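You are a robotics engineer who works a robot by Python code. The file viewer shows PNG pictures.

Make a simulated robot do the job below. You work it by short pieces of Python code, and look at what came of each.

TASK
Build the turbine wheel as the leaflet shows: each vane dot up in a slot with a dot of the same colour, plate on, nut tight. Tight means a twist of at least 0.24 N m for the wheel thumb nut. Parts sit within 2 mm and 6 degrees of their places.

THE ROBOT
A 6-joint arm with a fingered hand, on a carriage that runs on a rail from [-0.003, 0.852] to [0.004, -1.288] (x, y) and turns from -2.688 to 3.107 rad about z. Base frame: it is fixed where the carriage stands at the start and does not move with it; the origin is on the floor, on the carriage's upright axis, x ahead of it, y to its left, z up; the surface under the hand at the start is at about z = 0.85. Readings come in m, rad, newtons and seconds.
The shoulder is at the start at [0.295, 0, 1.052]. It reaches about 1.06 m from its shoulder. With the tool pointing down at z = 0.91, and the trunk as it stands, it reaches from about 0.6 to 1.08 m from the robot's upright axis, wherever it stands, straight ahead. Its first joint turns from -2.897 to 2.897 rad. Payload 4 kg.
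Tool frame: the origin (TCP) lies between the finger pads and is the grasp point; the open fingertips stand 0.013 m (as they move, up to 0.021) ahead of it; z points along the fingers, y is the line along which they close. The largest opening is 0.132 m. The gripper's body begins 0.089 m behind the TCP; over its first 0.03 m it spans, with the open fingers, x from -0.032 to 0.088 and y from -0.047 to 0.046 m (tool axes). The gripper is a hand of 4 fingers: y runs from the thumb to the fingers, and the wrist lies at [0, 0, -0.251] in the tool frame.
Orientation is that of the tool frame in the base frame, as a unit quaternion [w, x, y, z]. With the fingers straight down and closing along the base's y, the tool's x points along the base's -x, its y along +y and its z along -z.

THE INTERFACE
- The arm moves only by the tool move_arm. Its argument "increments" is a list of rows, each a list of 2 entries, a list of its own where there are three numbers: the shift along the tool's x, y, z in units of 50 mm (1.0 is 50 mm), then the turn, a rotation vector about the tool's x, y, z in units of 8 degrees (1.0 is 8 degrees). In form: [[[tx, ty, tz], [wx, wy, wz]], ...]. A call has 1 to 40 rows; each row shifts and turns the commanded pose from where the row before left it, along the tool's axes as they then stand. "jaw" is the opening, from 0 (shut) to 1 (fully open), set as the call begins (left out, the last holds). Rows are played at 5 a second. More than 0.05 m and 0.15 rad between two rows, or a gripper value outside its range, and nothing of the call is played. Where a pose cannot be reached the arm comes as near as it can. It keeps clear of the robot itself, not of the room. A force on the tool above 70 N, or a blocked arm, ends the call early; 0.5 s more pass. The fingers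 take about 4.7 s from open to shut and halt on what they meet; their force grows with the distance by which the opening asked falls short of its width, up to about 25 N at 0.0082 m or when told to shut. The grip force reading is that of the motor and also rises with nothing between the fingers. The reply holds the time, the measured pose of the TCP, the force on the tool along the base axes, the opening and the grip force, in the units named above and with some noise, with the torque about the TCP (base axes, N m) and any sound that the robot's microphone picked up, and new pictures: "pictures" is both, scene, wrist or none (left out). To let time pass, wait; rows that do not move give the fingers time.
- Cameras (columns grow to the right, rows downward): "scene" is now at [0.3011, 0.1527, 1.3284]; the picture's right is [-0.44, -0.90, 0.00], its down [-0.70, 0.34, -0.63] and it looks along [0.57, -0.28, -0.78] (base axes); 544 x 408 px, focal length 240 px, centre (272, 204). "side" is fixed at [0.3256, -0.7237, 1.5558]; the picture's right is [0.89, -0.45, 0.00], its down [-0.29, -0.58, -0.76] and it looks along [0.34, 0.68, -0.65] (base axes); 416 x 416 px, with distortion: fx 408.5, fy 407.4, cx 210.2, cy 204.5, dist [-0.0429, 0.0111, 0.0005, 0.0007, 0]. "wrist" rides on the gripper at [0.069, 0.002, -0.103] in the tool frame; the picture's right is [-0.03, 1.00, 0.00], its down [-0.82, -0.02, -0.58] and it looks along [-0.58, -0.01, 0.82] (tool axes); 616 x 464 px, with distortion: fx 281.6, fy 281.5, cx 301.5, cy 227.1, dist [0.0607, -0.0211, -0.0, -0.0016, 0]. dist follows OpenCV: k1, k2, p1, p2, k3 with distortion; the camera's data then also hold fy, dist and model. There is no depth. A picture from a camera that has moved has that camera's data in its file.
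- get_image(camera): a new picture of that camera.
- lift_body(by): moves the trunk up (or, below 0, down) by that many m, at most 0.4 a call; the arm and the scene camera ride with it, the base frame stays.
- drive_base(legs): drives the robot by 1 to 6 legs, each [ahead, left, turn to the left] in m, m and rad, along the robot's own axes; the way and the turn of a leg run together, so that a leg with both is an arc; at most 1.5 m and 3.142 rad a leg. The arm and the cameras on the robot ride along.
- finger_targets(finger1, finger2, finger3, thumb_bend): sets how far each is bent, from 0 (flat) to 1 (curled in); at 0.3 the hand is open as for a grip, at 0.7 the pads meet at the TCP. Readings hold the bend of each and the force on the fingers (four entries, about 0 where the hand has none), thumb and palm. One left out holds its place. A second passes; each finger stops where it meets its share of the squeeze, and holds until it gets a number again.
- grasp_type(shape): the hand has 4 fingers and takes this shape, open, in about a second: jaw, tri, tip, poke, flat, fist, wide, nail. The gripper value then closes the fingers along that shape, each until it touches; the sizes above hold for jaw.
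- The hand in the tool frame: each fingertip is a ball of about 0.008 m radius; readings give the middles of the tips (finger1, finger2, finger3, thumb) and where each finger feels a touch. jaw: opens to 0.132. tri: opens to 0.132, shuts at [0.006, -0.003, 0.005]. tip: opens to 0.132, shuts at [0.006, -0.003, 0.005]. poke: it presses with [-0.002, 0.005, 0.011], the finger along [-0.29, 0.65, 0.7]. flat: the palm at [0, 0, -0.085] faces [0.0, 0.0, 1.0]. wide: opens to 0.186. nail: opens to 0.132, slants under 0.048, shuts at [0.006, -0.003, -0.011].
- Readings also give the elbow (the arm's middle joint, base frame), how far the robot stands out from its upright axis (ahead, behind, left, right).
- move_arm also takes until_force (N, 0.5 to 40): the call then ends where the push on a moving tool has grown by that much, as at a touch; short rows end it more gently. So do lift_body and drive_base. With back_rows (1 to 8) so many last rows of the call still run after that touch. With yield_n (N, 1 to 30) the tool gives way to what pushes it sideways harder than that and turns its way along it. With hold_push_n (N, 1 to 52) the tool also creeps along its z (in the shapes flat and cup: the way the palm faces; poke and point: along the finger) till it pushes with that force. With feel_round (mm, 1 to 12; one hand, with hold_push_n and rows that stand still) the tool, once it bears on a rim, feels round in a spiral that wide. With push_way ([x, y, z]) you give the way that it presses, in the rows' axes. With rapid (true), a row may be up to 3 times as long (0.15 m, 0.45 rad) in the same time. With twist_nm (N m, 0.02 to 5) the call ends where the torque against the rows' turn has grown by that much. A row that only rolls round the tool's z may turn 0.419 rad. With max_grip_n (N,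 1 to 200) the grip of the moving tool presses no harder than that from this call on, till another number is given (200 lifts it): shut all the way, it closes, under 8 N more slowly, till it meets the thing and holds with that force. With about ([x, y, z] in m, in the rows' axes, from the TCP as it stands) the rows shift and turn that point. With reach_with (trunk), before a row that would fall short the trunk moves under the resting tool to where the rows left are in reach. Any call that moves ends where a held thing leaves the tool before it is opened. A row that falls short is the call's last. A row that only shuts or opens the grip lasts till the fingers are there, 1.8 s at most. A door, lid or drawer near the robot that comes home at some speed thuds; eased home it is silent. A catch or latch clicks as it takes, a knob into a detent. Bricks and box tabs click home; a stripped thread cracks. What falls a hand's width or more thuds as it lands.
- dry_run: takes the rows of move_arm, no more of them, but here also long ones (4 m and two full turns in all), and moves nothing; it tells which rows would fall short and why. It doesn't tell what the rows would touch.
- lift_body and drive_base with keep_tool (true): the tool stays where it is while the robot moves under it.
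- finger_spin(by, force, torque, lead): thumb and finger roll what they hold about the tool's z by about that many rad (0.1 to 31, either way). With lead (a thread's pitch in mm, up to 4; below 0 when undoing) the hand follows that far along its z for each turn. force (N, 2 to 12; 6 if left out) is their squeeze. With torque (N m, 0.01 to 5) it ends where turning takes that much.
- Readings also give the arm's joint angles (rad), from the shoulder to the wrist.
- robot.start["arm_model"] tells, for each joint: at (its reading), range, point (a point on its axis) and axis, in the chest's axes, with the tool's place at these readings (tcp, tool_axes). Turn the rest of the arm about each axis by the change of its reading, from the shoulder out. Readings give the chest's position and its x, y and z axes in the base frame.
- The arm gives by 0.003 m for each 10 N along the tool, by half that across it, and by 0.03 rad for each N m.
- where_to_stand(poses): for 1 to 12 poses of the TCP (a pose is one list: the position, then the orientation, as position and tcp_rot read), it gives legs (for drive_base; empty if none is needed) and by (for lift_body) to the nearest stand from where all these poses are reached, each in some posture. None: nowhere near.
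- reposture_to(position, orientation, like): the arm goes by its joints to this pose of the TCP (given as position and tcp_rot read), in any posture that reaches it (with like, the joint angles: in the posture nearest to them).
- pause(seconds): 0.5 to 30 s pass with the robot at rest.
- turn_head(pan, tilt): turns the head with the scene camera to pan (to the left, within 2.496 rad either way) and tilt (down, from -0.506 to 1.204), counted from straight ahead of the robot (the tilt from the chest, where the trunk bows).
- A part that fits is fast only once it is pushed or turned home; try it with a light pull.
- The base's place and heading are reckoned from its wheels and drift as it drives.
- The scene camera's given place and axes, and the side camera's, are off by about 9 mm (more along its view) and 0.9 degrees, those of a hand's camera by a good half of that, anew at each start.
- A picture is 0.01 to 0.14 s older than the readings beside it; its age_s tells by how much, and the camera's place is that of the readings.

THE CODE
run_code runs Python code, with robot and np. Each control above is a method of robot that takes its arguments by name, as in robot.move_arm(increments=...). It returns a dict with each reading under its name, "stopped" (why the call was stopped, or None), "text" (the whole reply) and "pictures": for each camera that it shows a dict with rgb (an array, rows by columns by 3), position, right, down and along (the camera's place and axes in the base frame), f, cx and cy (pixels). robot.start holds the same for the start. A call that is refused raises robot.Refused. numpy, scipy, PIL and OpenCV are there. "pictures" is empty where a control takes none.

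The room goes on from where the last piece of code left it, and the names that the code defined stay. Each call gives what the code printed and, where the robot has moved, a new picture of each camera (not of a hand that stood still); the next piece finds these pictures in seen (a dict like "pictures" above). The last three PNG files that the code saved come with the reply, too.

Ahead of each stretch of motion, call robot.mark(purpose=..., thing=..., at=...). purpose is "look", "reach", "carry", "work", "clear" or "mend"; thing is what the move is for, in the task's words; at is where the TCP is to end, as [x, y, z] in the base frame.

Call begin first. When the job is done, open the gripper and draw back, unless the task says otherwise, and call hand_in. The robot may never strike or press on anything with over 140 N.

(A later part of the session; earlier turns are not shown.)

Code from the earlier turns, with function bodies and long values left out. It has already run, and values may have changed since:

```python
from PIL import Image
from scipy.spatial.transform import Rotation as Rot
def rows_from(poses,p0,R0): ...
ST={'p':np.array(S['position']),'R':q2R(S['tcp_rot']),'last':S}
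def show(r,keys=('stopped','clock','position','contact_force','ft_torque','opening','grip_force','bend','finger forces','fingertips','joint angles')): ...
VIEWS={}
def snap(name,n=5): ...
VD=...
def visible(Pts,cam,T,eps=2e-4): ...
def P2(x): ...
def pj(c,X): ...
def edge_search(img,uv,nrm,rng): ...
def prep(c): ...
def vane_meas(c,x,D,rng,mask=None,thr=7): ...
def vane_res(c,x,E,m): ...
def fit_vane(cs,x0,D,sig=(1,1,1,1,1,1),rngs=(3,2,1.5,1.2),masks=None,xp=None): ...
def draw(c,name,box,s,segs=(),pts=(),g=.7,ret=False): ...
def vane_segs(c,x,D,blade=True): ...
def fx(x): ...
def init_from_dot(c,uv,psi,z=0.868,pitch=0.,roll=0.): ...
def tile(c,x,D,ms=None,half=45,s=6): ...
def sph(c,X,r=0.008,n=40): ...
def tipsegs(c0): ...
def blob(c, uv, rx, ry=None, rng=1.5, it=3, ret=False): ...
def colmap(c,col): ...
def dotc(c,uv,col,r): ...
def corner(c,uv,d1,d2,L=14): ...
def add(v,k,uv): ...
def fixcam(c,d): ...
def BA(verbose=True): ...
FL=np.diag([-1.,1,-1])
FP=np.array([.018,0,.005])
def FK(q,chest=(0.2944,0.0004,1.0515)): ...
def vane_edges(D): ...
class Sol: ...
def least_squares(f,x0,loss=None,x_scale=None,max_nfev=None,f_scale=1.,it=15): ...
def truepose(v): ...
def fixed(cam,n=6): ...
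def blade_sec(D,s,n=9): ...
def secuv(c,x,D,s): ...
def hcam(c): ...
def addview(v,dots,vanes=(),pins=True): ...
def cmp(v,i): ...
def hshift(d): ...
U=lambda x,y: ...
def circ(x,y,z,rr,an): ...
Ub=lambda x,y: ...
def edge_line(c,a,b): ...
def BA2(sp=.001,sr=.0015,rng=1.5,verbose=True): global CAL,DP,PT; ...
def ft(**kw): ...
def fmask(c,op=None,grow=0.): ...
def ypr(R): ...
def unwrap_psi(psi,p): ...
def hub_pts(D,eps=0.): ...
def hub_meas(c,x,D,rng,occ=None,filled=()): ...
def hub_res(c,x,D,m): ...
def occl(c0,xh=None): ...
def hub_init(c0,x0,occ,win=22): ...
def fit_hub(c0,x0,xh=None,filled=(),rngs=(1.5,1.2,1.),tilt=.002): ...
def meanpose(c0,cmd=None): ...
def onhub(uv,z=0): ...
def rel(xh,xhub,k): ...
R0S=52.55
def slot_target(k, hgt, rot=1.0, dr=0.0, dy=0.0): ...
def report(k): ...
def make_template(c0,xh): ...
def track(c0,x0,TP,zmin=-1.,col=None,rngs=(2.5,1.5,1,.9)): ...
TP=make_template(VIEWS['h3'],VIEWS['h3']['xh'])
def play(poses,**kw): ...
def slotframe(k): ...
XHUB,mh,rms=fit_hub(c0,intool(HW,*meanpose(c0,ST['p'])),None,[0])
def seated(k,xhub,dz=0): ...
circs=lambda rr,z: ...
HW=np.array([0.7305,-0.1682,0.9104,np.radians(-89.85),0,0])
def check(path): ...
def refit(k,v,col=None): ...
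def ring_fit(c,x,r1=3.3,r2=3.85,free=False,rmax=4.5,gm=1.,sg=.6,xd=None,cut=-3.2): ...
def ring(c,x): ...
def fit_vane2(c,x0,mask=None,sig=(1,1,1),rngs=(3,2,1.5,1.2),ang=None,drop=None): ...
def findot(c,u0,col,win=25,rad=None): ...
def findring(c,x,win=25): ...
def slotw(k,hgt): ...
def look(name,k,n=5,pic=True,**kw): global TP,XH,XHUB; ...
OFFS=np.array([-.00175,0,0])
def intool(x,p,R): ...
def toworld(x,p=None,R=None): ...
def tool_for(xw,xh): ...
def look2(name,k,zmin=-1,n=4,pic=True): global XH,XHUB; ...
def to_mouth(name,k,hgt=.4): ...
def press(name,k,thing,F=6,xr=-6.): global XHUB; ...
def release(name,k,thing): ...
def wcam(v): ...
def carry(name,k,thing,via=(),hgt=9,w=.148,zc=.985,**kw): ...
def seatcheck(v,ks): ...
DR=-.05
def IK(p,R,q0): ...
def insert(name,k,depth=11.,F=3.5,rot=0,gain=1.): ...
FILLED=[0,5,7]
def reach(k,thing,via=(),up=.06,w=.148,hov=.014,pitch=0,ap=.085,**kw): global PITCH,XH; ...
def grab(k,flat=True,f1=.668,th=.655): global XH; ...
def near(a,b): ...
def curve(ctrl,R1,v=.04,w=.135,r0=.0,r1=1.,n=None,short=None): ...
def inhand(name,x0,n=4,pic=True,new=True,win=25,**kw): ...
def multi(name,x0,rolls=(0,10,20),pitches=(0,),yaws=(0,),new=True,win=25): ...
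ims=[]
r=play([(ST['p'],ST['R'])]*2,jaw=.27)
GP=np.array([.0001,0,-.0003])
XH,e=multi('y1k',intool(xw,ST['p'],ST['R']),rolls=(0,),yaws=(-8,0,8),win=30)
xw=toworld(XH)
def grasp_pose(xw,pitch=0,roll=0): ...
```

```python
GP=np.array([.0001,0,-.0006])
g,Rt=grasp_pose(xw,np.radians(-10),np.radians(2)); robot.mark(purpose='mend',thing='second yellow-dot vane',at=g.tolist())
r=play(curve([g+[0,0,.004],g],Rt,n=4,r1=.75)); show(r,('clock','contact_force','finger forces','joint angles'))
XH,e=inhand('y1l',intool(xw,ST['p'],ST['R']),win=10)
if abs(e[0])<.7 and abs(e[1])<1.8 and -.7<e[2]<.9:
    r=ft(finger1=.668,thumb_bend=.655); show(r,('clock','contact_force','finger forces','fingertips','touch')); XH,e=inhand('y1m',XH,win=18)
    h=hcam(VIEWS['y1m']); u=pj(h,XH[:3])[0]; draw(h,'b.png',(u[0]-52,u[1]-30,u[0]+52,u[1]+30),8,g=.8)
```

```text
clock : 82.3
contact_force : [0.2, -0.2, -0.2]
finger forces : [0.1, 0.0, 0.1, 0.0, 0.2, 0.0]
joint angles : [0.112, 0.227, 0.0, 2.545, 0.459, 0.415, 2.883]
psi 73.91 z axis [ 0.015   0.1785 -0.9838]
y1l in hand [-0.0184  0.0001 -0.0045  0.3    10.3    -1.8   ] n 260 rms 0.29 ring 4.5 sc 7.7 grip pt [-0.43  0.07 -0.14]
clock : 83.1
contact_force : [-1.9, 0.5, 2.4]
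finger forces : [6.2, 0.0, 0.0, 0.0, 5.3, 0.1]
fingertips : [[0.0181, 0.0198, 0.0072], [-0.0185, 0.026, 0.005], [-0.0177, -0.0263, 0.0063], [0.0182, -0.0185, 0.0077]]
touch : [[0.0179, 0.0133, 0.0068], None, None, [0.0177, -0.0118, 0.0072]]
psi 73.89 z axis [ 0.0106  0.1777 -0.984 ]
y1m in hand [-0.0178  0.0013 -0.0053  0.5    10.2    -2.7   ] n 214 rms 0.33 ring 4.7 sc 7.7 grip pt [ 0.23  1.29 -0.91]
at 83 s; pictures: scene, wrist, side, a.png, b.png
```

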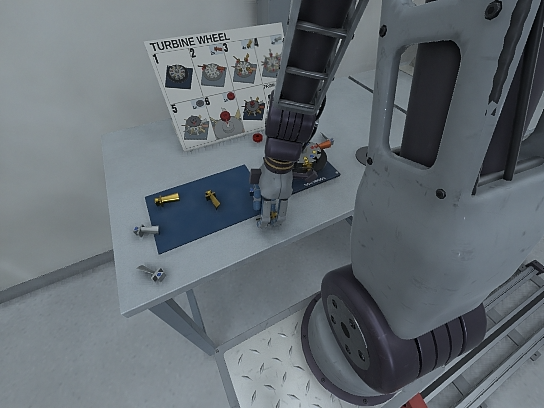

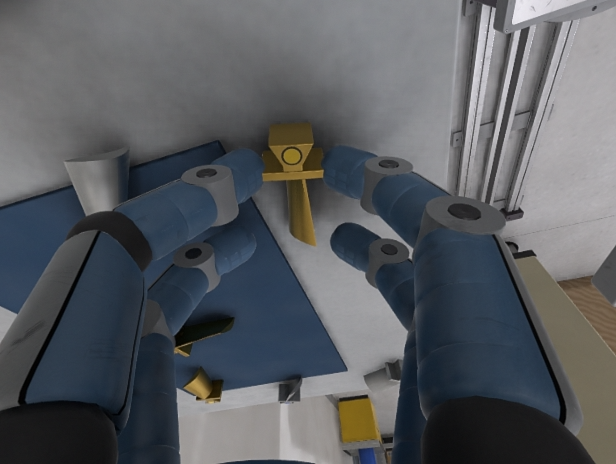

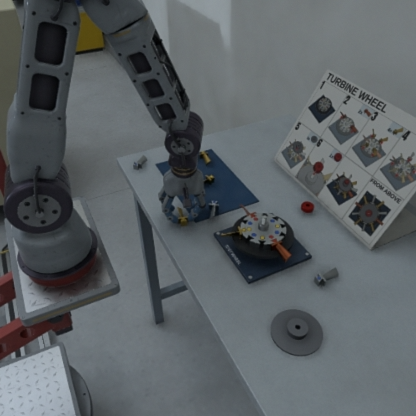

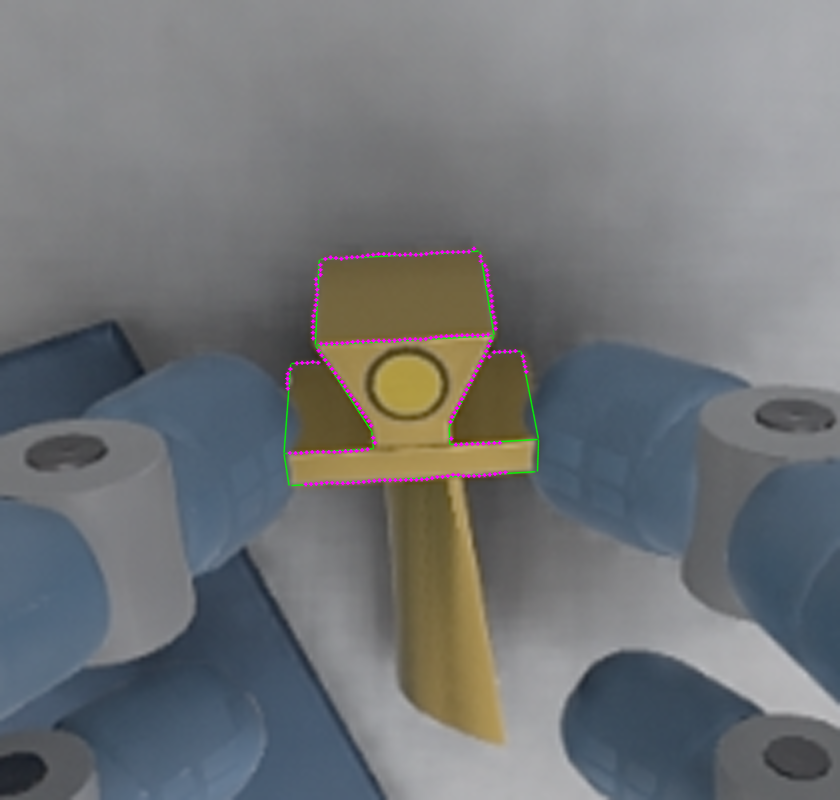

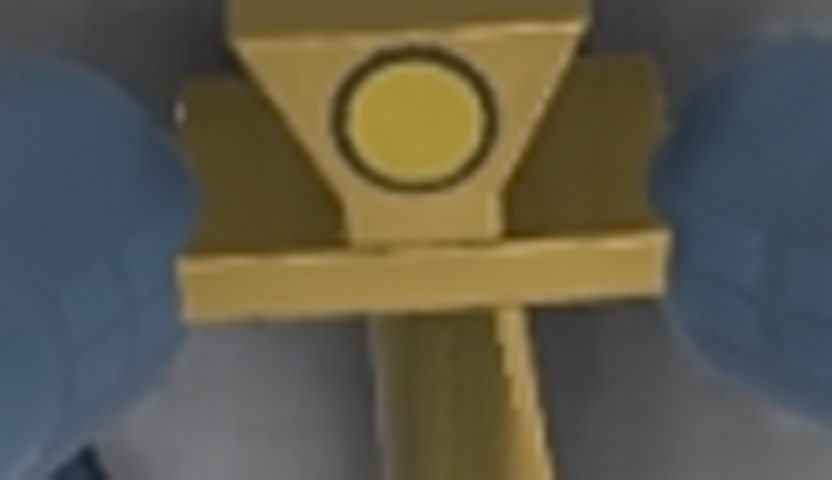

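```python
g,Rt=tool_for(slotw(9,-5),XH); robot.mark(purpose='carry',thing='second yellow-dot vane',at=g.tolist())
r=play([(ST['p']+[0,0,z],ST['R']) for z in(.005,.012)]); show(r,('clock','contact_force','finger forces','fingertips','touch','joint angles')); XH,e=inhand('y1n',XH,win=18,rngs=(5,4,3,2,1.5,1.2))
```

```text
clock : 83.9
contact_force : [0.5, -0.3, -0.4]
finger forces : [5.7, 0.1, 0.0, 0.0, 5.8, 0.1]
fingertips : [[0.0183, 0.0192, 0.0068], [-0.0185, 0.026, 0.005], [-0.0177, -0.0263, 0.0063], [0.0182, -0.0185, 0.0077]]
touch : [[0.0183, 0.014, 0.0071], None, None, [0.0178, -0.0119, 0.0082]]
joint angles : [0.112, 0.192, 0.0, 2.539, 0.419, 0.452, 2.925]
psi 73.74 z axis [ 0.0121  0.1761 -0.9843]
y1n in hand [-0.0176  0.0004 -0.0061  1.1    15.2    -1.3   ] n 209 rms 0.28 ring 4.6 sc 7.7 grip pt [ 0.35  0.38 -1.73]
at 84 s; pictures: scene, wrist, side, a.png
```

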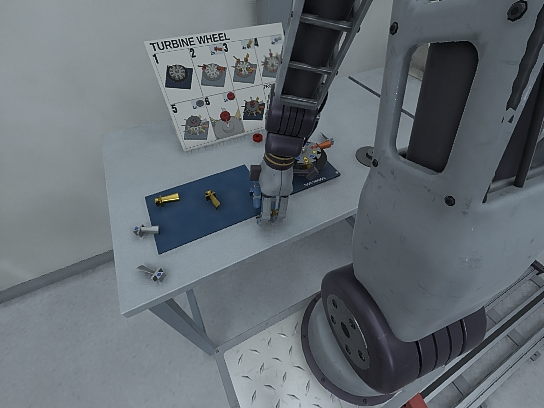

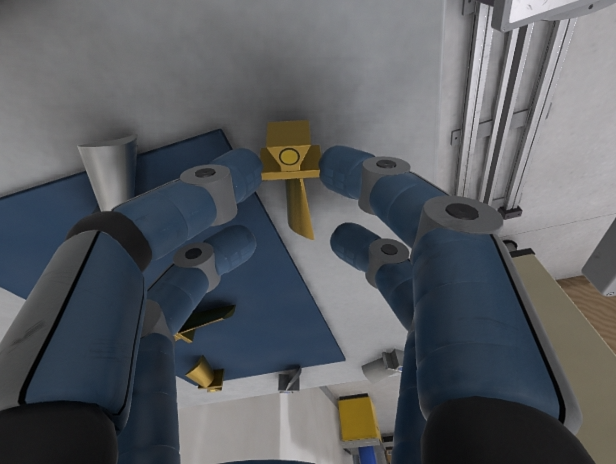

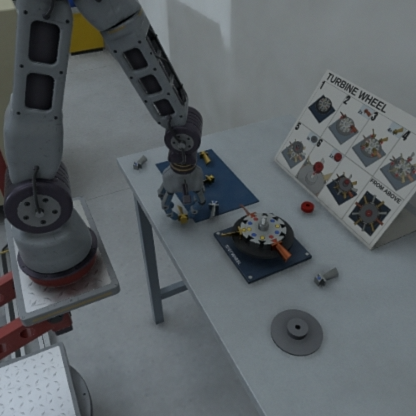

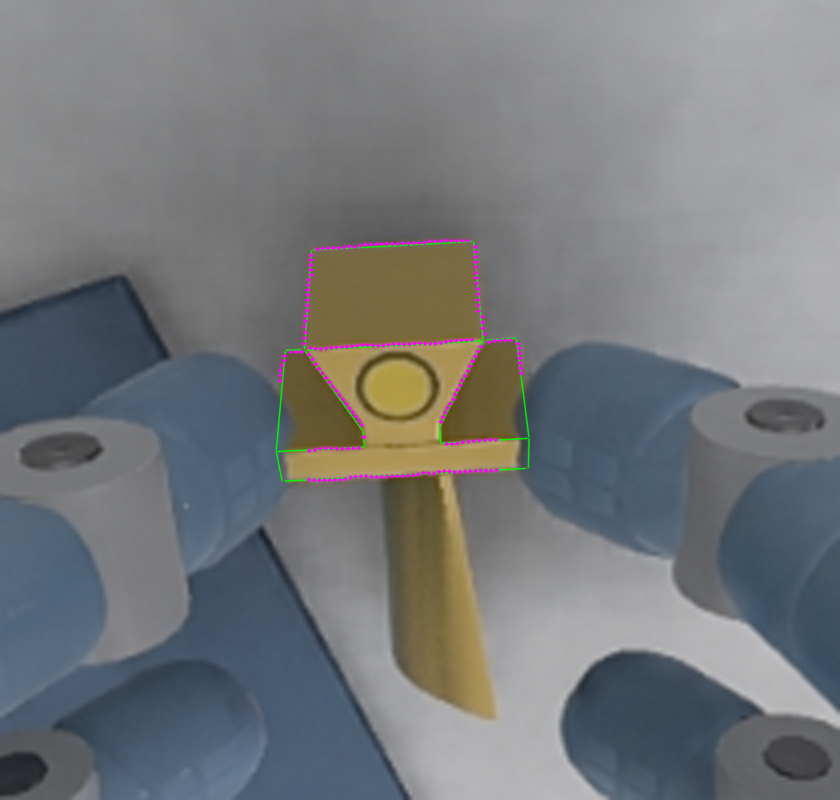

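```python
r=ft(finger1=.672,thumb_bend=.657); show(r,('clock','contact_force','finger forces','fingertips','touch')); XH,e=inhand('y1o',XH,win=18,rngs=(5,4,3,2,1.5,1.2))
h=hcam(VIEWS['y1o']); u=pj(h,XH[:3])[0]; draw(h,'b.png',(u[0]-52,u[1]-30,u[0]+52,u[1]+30),8,g=.8)
```

```text
clock : 84.9
contact_force : [-0.2, 0.3, -1.2]
finger forces : [7.8, 0.1, 0.1, 0.0, 7.8, 0.0]
fingertips : [[0.018, 0.0236, 0.0078], [-0.0185, 0.026, 0.005], [-0.0177, -0.0263, 0.0063], [0.0197, -0.0147, 0.0048]]
touch : [[0.0193, 0.0166, 0.0073], None, None, [0.0191, -0.0085, 0.0058]]
psi 73.74 z axis [ 0.0137  0.1773 -0.9841]
y1o in hand [-0.018   0.0041 -0.0052 -3.4    17.6    -9.3   ] n 217 rms 0.30 ring 4.8 sc 7.3 grip pt [-0.08  4.02 -0.82]
at 85 s; pictures: scene, wrist, side, a.png, b.png
```

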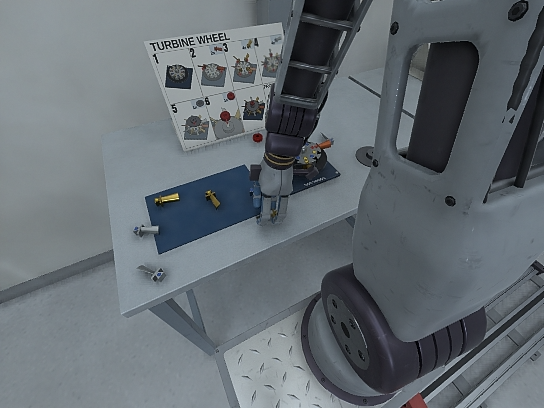

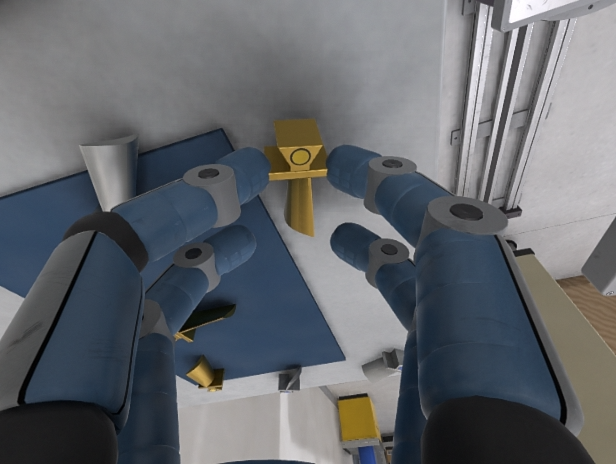

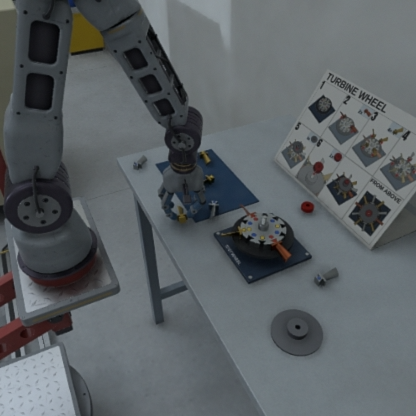

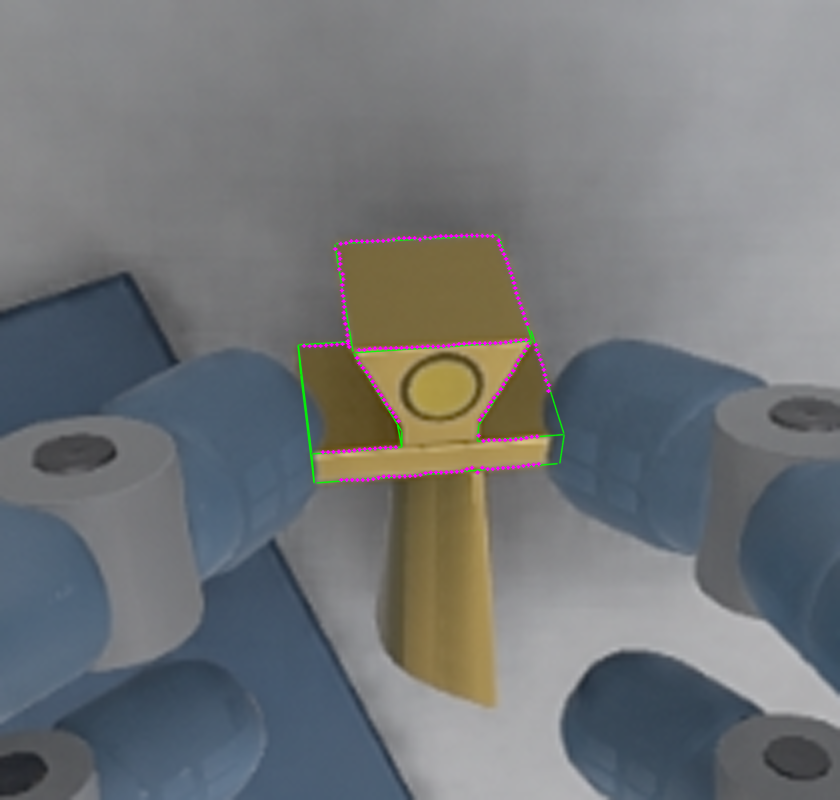

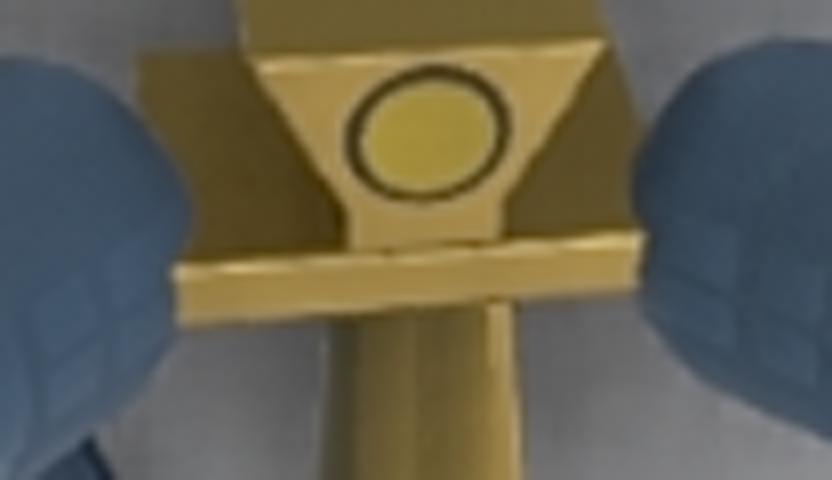

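```python
def carry(name,k,thing,via=(),hgt=9,w=.148,zc=.975,sag=2.,v=.045,**kw):
    x=XH.copy(); x[4]+=np.radians(sag)
    g,Rt=tool_for(slotw(k,hgt),x); p=ST['p']
    path=curve([[p[0],p[1],zc-.015]]+list(via)+[[g[0],g[1],zc],g],Rt,r0=.05,r1=.92,w=w,v=v); print(len(path),g); assert check(path)
    robot.mark(purpose='carry',thing=thing,at=(g-[0,0,.015]).tolist())
    r=play(path,**({'rapid':True} if w>.15 else {}),**kw); show(r,('clock','contact_force','finger forces','joint angles'))
    return look(name+'e',k,rngs=(5,4,3,2,1.5,1.2))
b=carry('y1',9,'second yellow-dot vane',via=[[.64,-.09,.975]],hgt=11,sag=1.)
```

```text
26 [ 0.6858 -0.2203  0.949 ]
clock : 90.6
contact_force : [0.3, 0.4, -0.6]
finger forces : [7.7, 0.0, 0.0, 0.1, 7.8, 0.0]
joint angles : [0.318, 0.283, 0.0, 2.168, -0.557, 0.717, 0.705]
psi -125.51 z axis [-0.0631 -0.3433 -0.9371]
y1e in hand [-0.0182  0.005  -0.0051 -3.5    18.6    -9.1   ] n 216 rms 0.37 ring 5.2 sc 7.7 grip pt [-0.26  4.9  -0.72]
hub rms 0.18 181 [  0.7295  -0.1672   0.9105 -89.9      0.2      0.1   ] read-cmd [-0.2 -0.2 -0.9]
root bottom err [-1.24  1.16 10.31] top [-1.22  1.09 27.3 ] ypr [-0.16  0.07  0.19]
at 91 s; pictures: scene, wrist, side, a.png
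```

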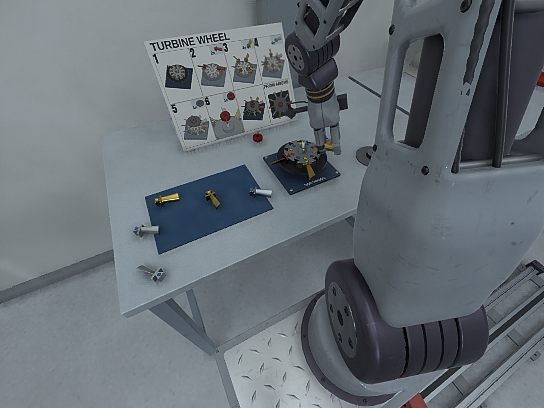

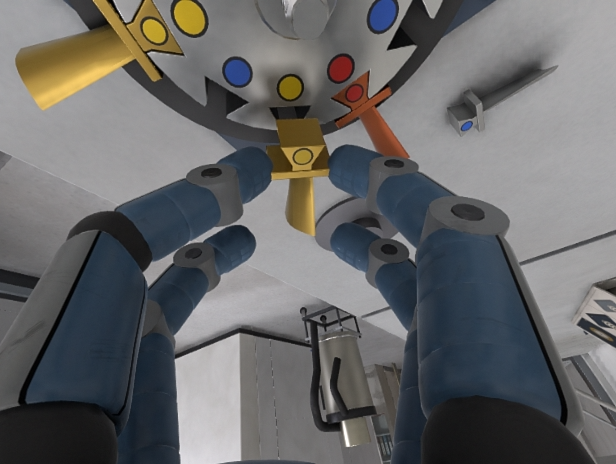

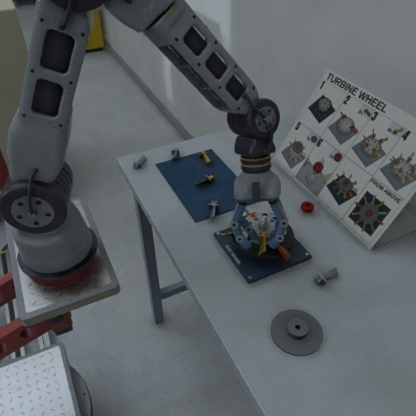

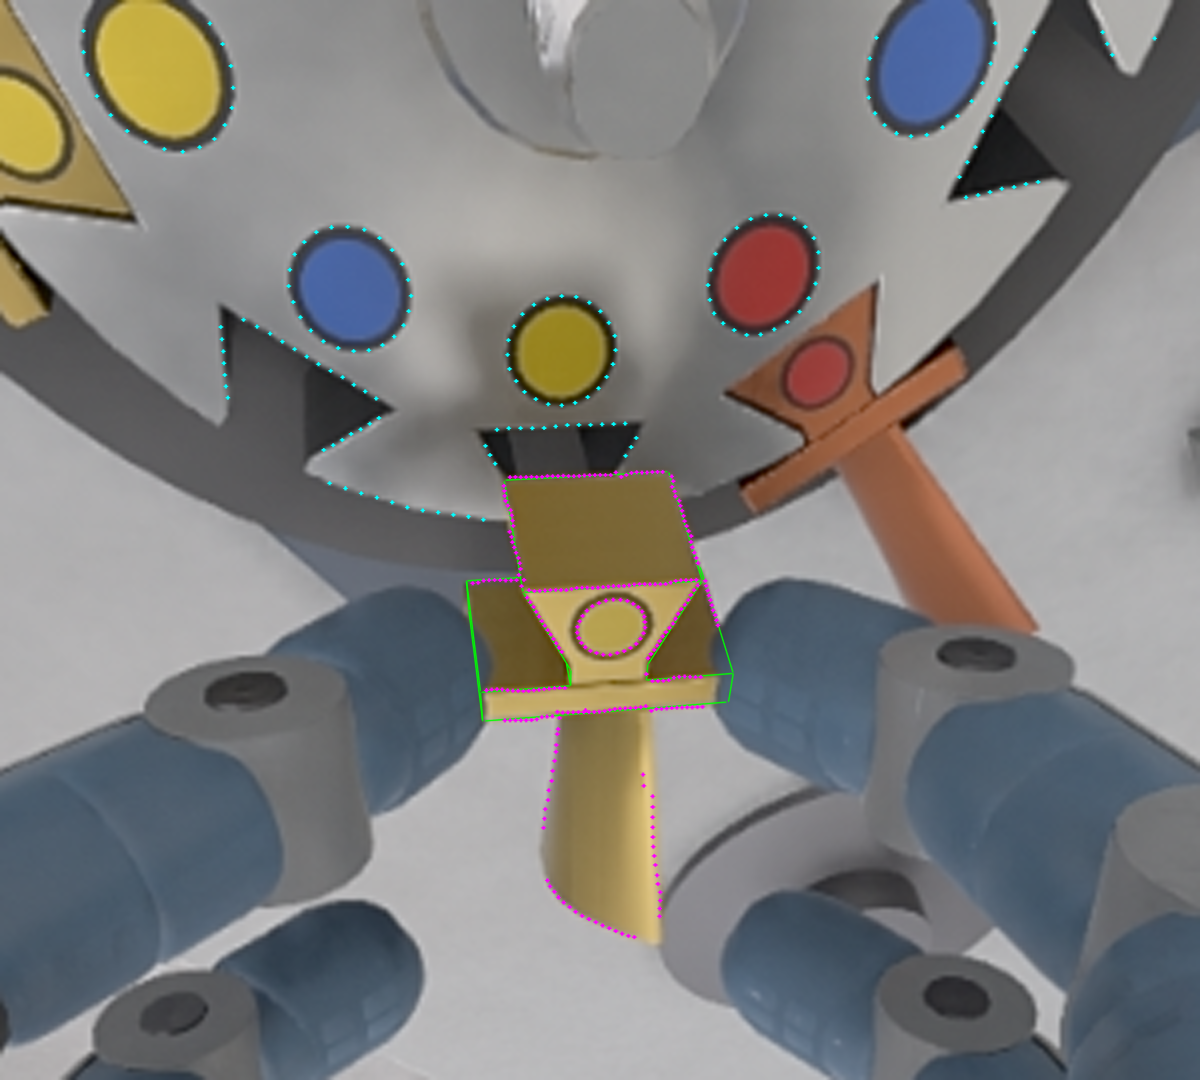

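```python
b=look('y1e',9,n=14,pic=False); seatcheck('y1e',[0,7])
def lower(name,k,hgt=1.2,rot=1.):
    g,Rt=slot_target(k,hgt,rot=rot,dr=DR)
    r=play(curve([g+[0,0,.007],g+[0,0,.005],g],Rt,n=4,r1=.5)); show(r,('clock','contact_force','finger forces')); return look2(name,k,-.015,n=8)
b=lower('y1p',9,1.4,rot=0)
```

```text
y1e in hand [-0.0182  0.005  -0.0051 -3.5    18.6    -9.1   ] n 216 rms 0.37 ring 5.1 sc 7.6 grip pt [-0.25  4.9  -0.72]
hub rms 0.18 181 [  0.7295  -0.1672   0.9105 -89.9      0.2      0.1   ] read-cmd [-0.2 -0.2 -0.9]
root bottom err [-1.24  1.16 10.3 ] top [-1.22  1.09 27.3 ] ypr [-0.15  0.05  0.18]
seated 0 [ 0.59  0.26 -1.34] [ 0.6 -0.4  0.4] 145
seated 7 [ 0.25  0.35 -1.45] [ 0.3 -2.1  0.9] 199
clock : 91.7
contact_force : [-0.3, -0.4, -1.1]
finger forces : [7.7, 0.1, 0.0, 0.0, 7.7, 0.0]
psi -125.53 z axis [-0.0621 -0.345  -0.9366]
y1p [-0.0182  0.005  -0.0051 -3.5    18.5    -9.1   ] 0.16 246 hub 0.19 176
root bottom err [ 0.44 -0.74  2.56] top [ 0.45 -0.83 19.55] ypr [-0.26  0.02  0.2 ]
at 92 s; pictures: scene, wrist, side, a.png
```

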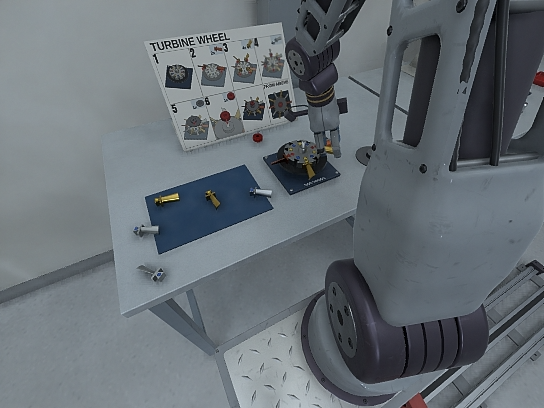

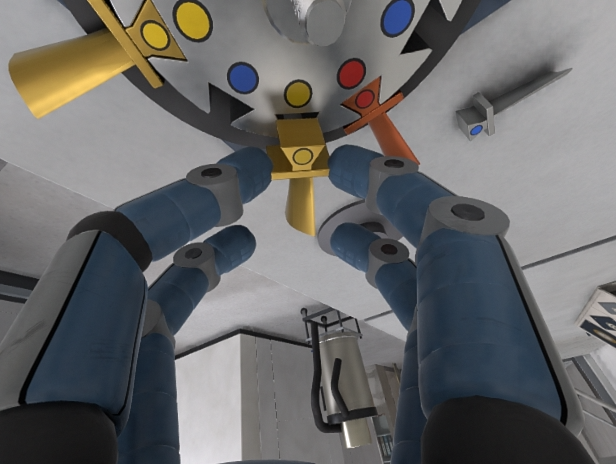

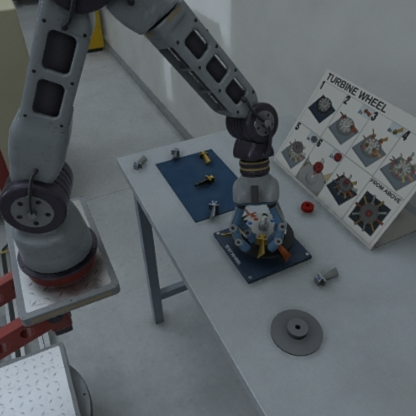

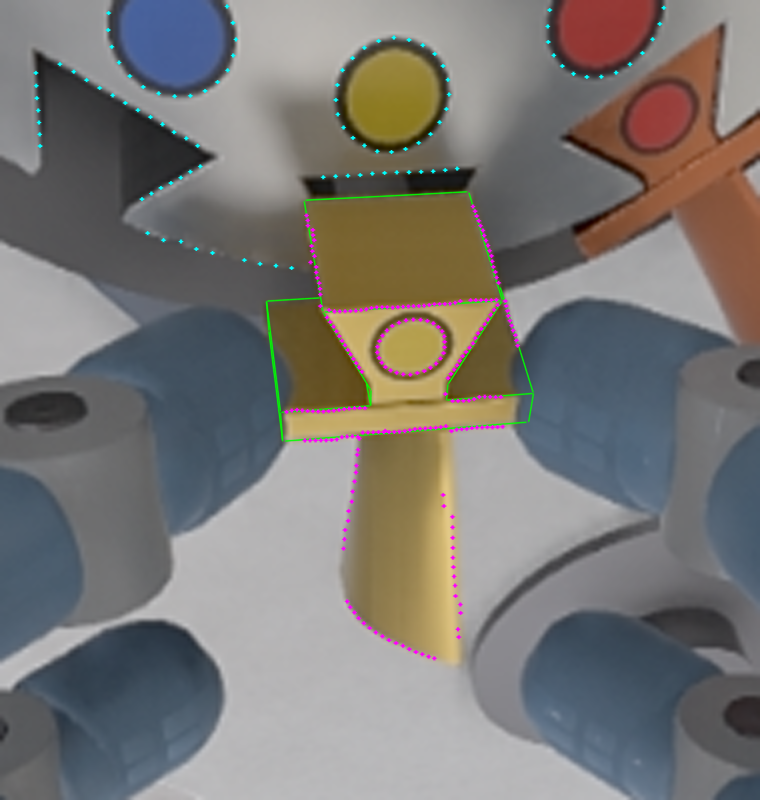

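```python
DR=.25
def to_mouth(name,k,hgt=.4,gain=1.):
    g,Rt=slot_target(k,hgt,rot=0,dr=DR); dz=ST['p'][2]-g[2]; g[:2]=ST['p'][:2]+gain*(g[:2]-ST['p'][:2])
    r=play([(g+[0,0,dz*.4],Rt),(g,Rt)] if dz>.0012 else [(g,Rt)]); return look2(name,k,-.015)
b=to_mouth('y1q',9,.3,.8)
if abs(b[0]-DR)<.4 and abs(b[1])<.35: b=insert('y1r',9,depth=7.5,F=4,gain=.7)
```

```text
y1q [-0.0182  0.005  -0.0051 -3.5    18.5    -9.1   ] 0.17 246 hub 0.2 172
root bottom err [-0.33  0.5  -0.03] top [-0.3   0.39 16.96] ypr [-0.21  0.13  0.28]
at 92 s; pictures: scene, wrist, side, a.png
```

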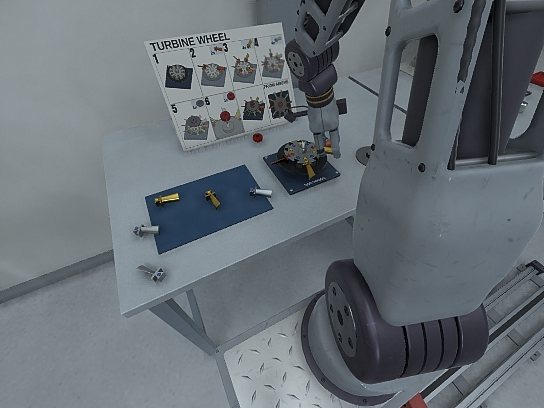

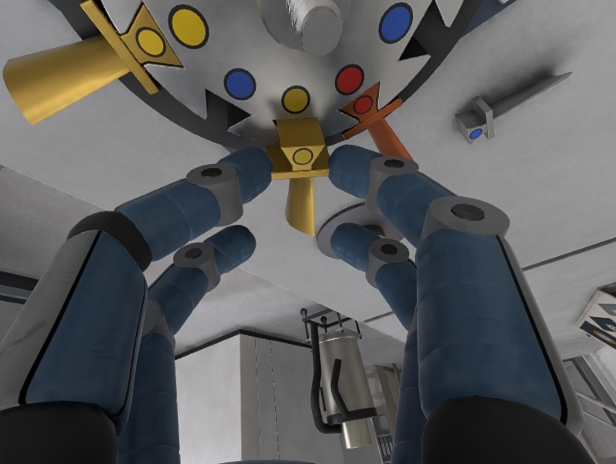

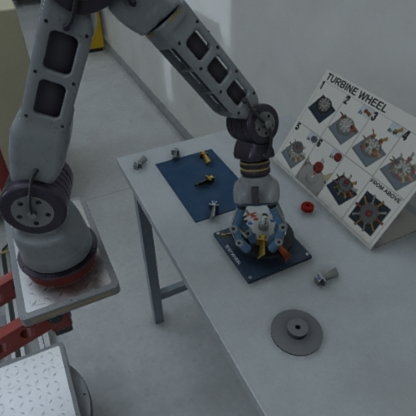

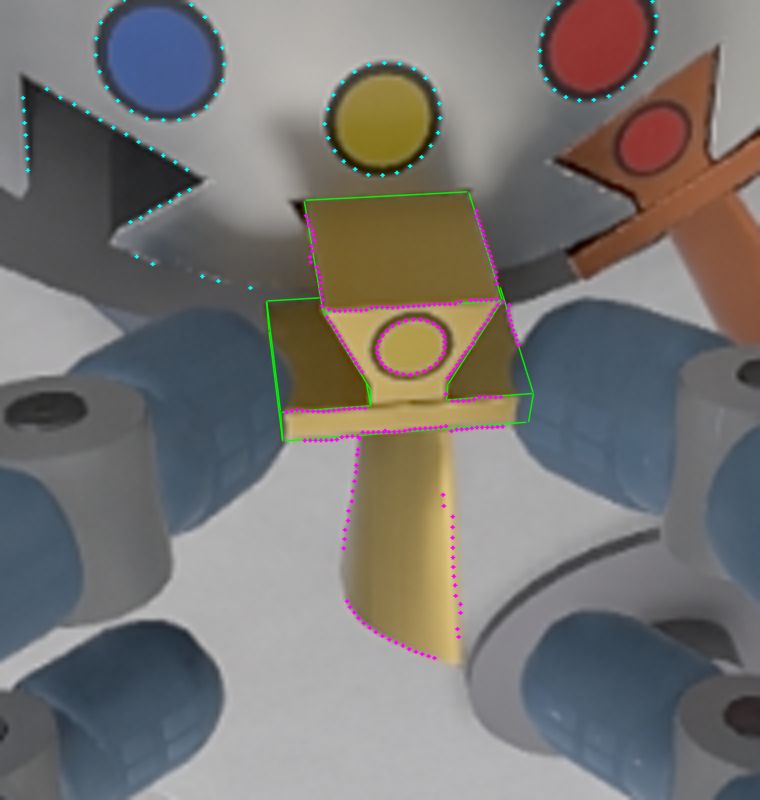

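```python
b=to_mouth('y1r',9,-1.0,.85)
```

```text
y1r [-0.0182  0.005  -0.0051 -3.5    18.6    -9.1   ] 0.16 247 hub 0.2 173
root bottom err [-0.08  0.24 -0.88] top [-0.02  0.14 16.09] ypr [-0.17  0.17  0.27]
at 93 s; pictures: scene, wrist, side, a.png
```

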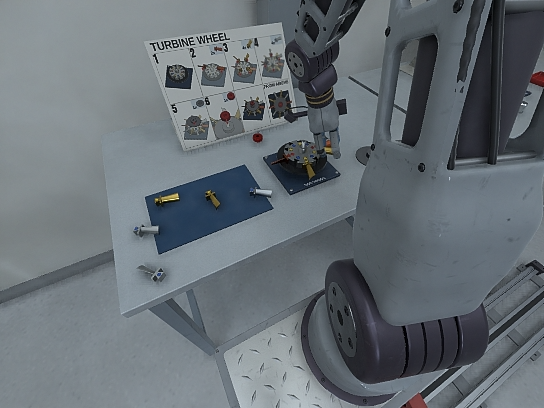

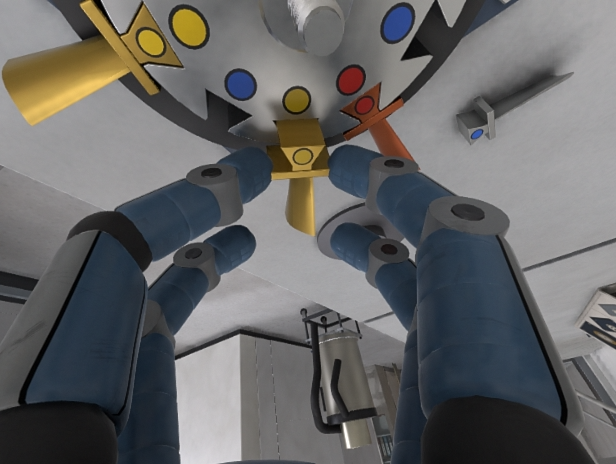

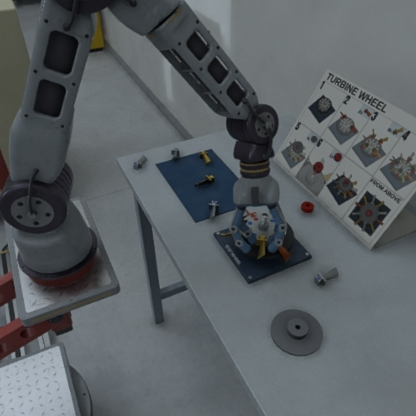

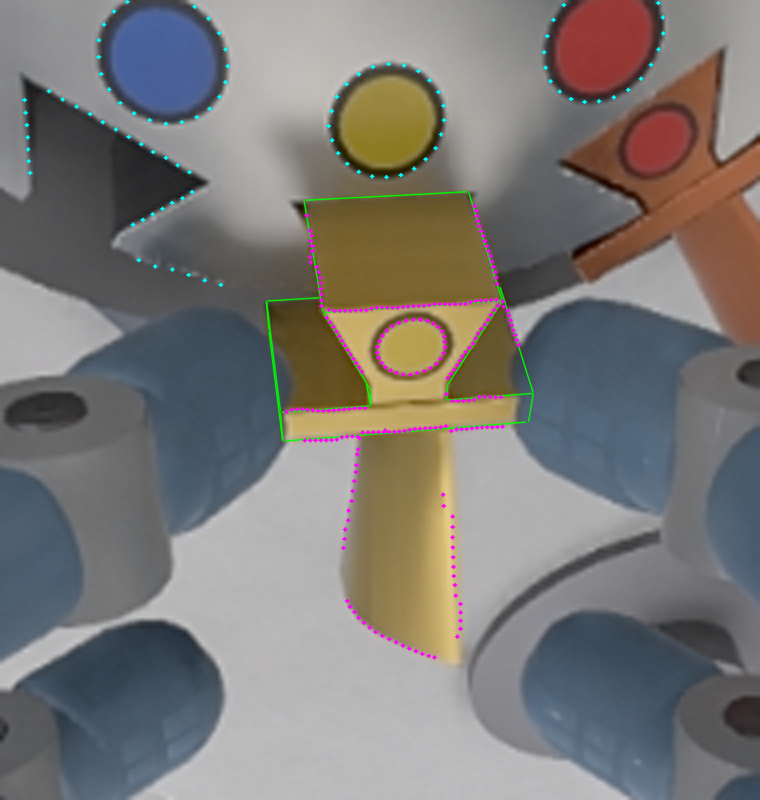

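```python
b=insert('y1s',9,depth=8,F=3.5,gain=.8)
```

```text
clock : 94.0
contact_force : [-0.1, 0.2, -0.1]
finger forces : [8.7, 0.0, 0.1, 0.1, 7.5, 0.0]
touch : [[0.0181, 0.0181, 0.0085], None, None, [0.0201, -0.008, 0.0065]]
psi -125.51 z axis [-0.0631 -0.3433 -0.9371]
y1s [-0.0181  0.0053 -0.0048 -4.1    21.9    -9.2   ] 0.23 193 hub 0.2 167
root bottom err [-0.17 -0.06 -6.49] top [ 0.87 -0.19 10.05] ypr [-0.22  3.54  0.32]
at 94 s; pictures: scene, wrist, side, a.png
```

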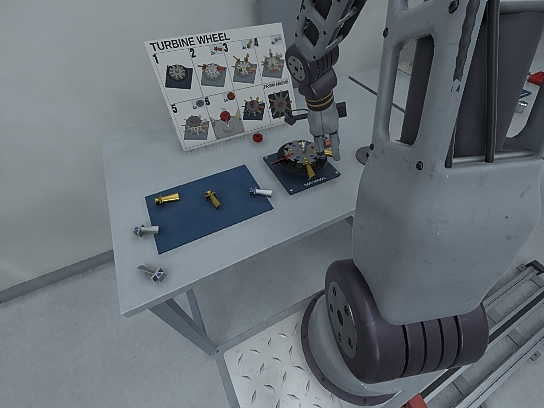

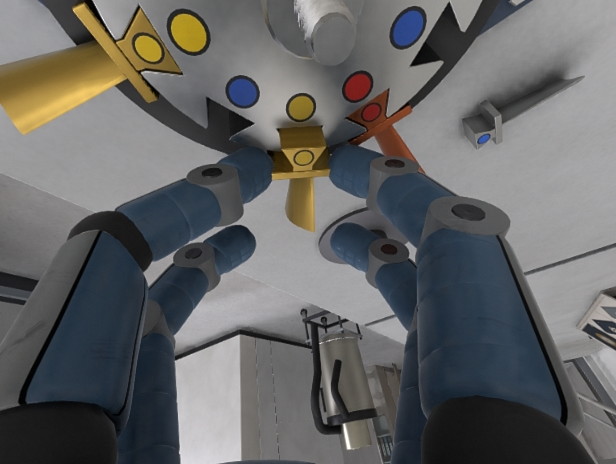

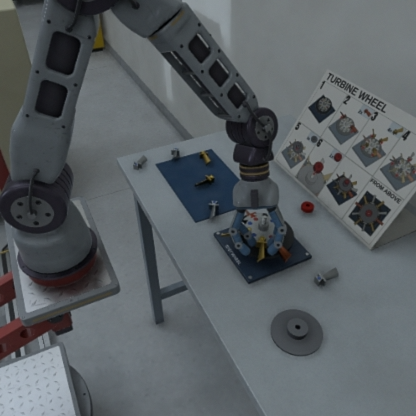

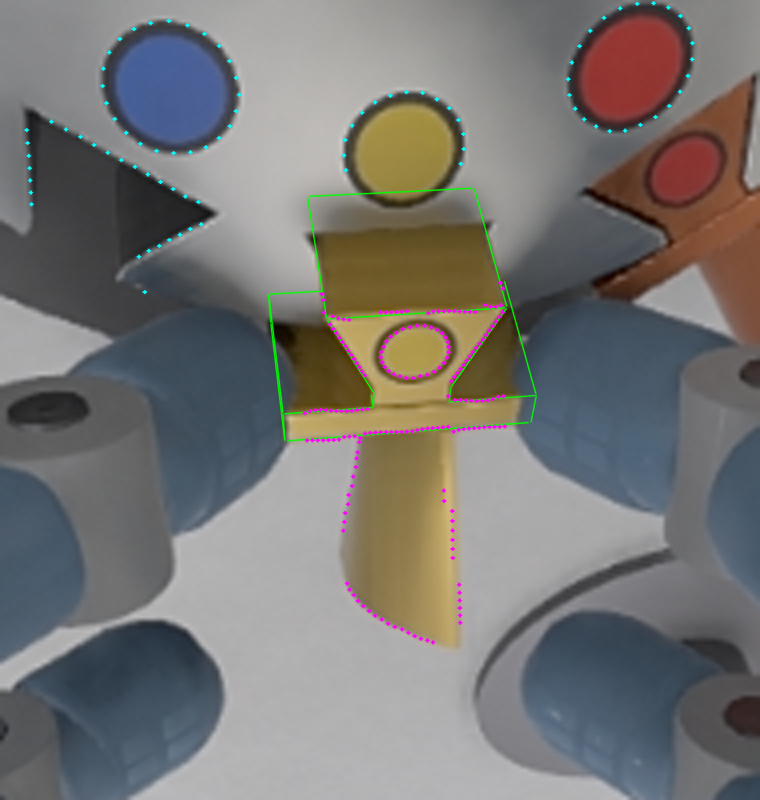

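```python
def release(name,k,thing):
    global XH,XHUB
    robot.mark(purpose='clear',thing=thing,at=ST['p'].tolist()); t=ST['last']['fingertips']
    bn=lambda y:float(min(.59,.7-(abs(y)+.006-.008)/.165))
    r=ft(finger1=bn(t[0][1]),thumb_bend=bn(t[3][1])); print(r['finger forces'],r['contact_force'])
    c0=snap(name); prep(c0); h=hcam(c0); x0=XH.copy(); x0[4]+=np.radians(5)
    XH,e=inhand(name,x0,new=False,pic=False,win=20,drop=[i for i in range(30) if i%3],sig=(.05,.01,.02),rngs=(2,1.5))
    best=None
    for dp in(-6,-3,0,3,6):
        x=XH.copy(); d=P2(x)[1]@[-.007,0,0]; x[4]+=np.radians(dp); x[:3]+=d-P2(x)[1]@[-.007,0,0]; x,m,rms=track(c0,x,TP,-.001)
        if best is None or len(m)/(rms+.3)>best[0]: best=(len(m)/(rms+.3),x,m)
    XH=c0['xh']=best[1]; XHUB,mh,rms2=fit_hub(c0,intool(HW,*meanpose(c0,ST['p'])),XH,FILLED); c0['xhub']=XHUB
    draw(h,'b.png',(200,70,390,270),4,vane_segs(h,XH,VD,False),[(best[2],(255,0,255))]); return report(k)
b=release('y1t',9,'second yellow-dot vane')
```

```text
[0.0, 0.0, 0.0, 0.1, 0.1, 0.0] [-0.5, 0.3, -0.2]
y1t in hand [-0.0177  0.0052 -0.0074 -4.3    27.4    -8.6   ] n 139 rms 0.43 ring 5.4 sc 7.5 grip pt [ 0.13  5.09 -2.96]
root bottom err [-2.26 -0.06 -6.91] top [ 0.56 -0.35  8.64] ypr [0.4  9.87 1.23]
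at 95 s; pictures: scene, wrist, side, b.png
```

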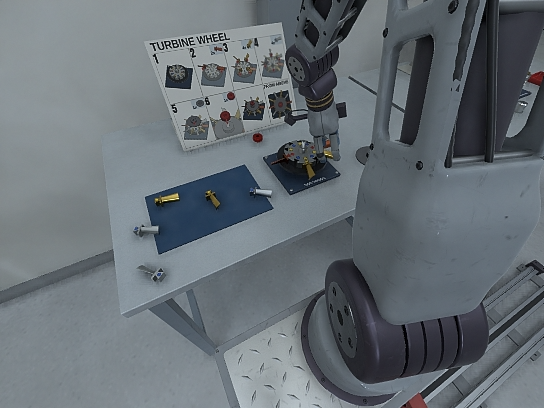

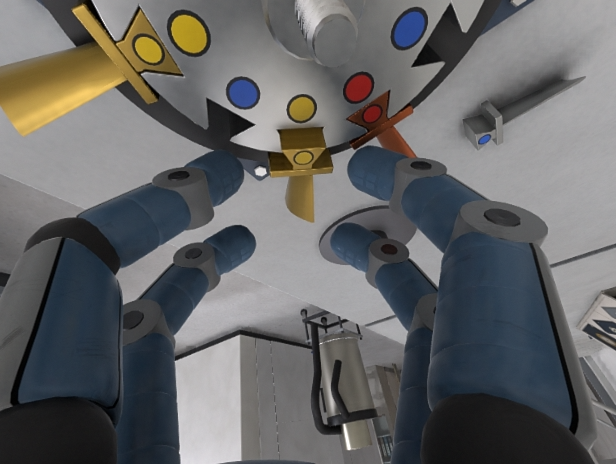

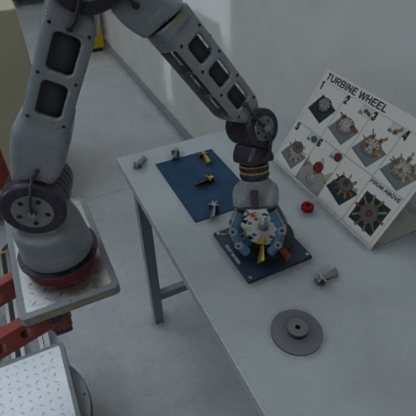

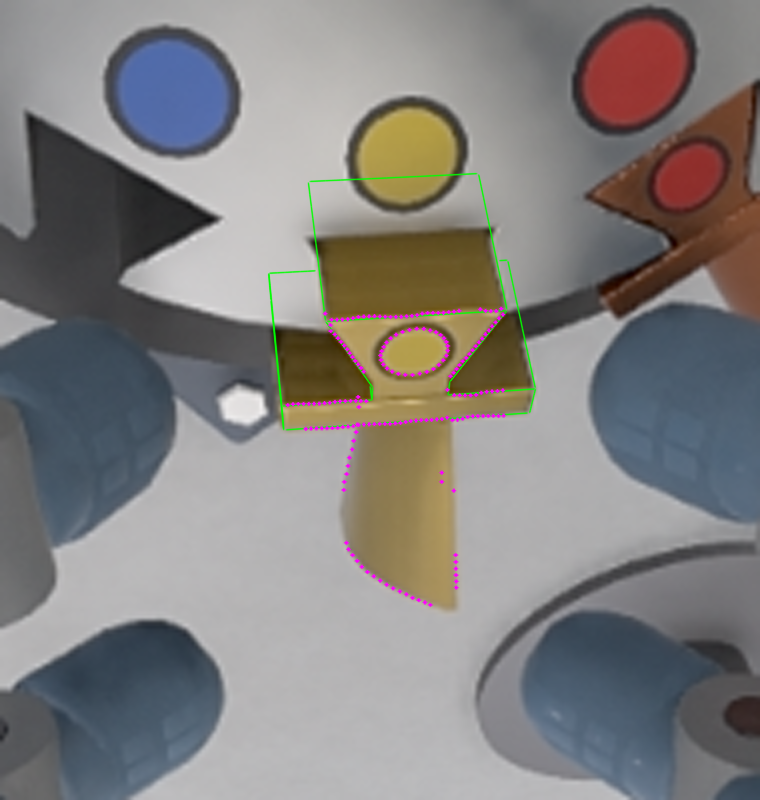

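```python
def press(name,k,thing,F=6,xr=-6.):
    global XHUB
    ps,Rs=slotframe(k); a,A=rel(XH,XHUB,k); top=(a+A@[-.0115,0,0])[2]; Rt=Rs@Rot.from_euler('ZYX',[0,-7,6],degrees=True).as_matrix()@FL
    t=ST['last']['fingertips'][3]; tip=np.array([.0185,t[1]-.001,.0056]); at=lambda x,z:ps+Rs@[x,0,z+.011]-Rt@tip
    x1=(R0S+xr)/1000; x0=x1+.010*max(0,A[0,2])
    robot.mark(purpose='work',thing=thing,at=at(x1,0).tolist())
    g=at(x0,top+.001); p=ST['p']; zt=g[2]+.005; z0=zt+max(0,(Rt@tip)[2]-(ST['R']@tip)[2])
    r=play(curve([[p[0],p[1],z0],[g[0],g[1],zt],g],Rt,v=.018,r0=.2,n=5)); print(r['contact_force'],r['finger forces'])
    n=max(3,int(np.ceil((top+.005)/.0035))); r=play([(at(x0+(x1-x0)*min(1,2*(i+1)/n),z),Rt) for i,z in enumerate(np.linspace(top+.001,-.0035,n+1)[1:])],until_force=F); show(r,('clock','contact_force','finger forces','touch'))
    c0=snap(name); prep(c0); h=hcam(c0); XHUB,mh,rms=fit_hub(c0,intool(HW,*meanpose(c0)),None,FILLED+[k]); c0['xhub']=XHUB; p,R=P2(XHUB); tc=1000*R.T@(FL@r['fingertips'][3]-p); print('thumb centre in hub frame r %.1f z %.1f'%(np.hypot(*tc[:2]),tc[2]))
    if r['stopped']: ST['p']=ST['p']+[0,0,meanpose(c0)[0][2]-.001-ST['p'][2]]
    xs=seated(k,XHUB); u=pj(h,xs[:3])[0]; draw(h,'a.png',(u[0]-60,u[1]-60,u[0]+60,u[1]+70),5,vane_segs(h,xs,VD))
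    if tc[2]<11.8 and k not in FILLED: FILLED.append(k)
    return r
r=press('y1u',9,'second yellow-dot vane')
```

```text
[-0.1, -0.1, -0.2] [0.1, 0.0, 0.1, 0.0, 0.0, 0.0]
>> stopped in row 5: the force on the tool changed by as much as was asked; the commanded pose now lies on the row's line, as far along as the tool got
clock : 98.2
contact_force : [-0.2, 0.2, 1.0]
finger forces : [0.0, 0.0, 0.1, 0.0, 0.1, 0.1]
psi -125.65 z axis [ 0.0103 -0.163  -0.9866]
thumb centre in hub frame r 47.3 z 11.6
at 98 s; pictures: scene, wrist, side, a.png
```

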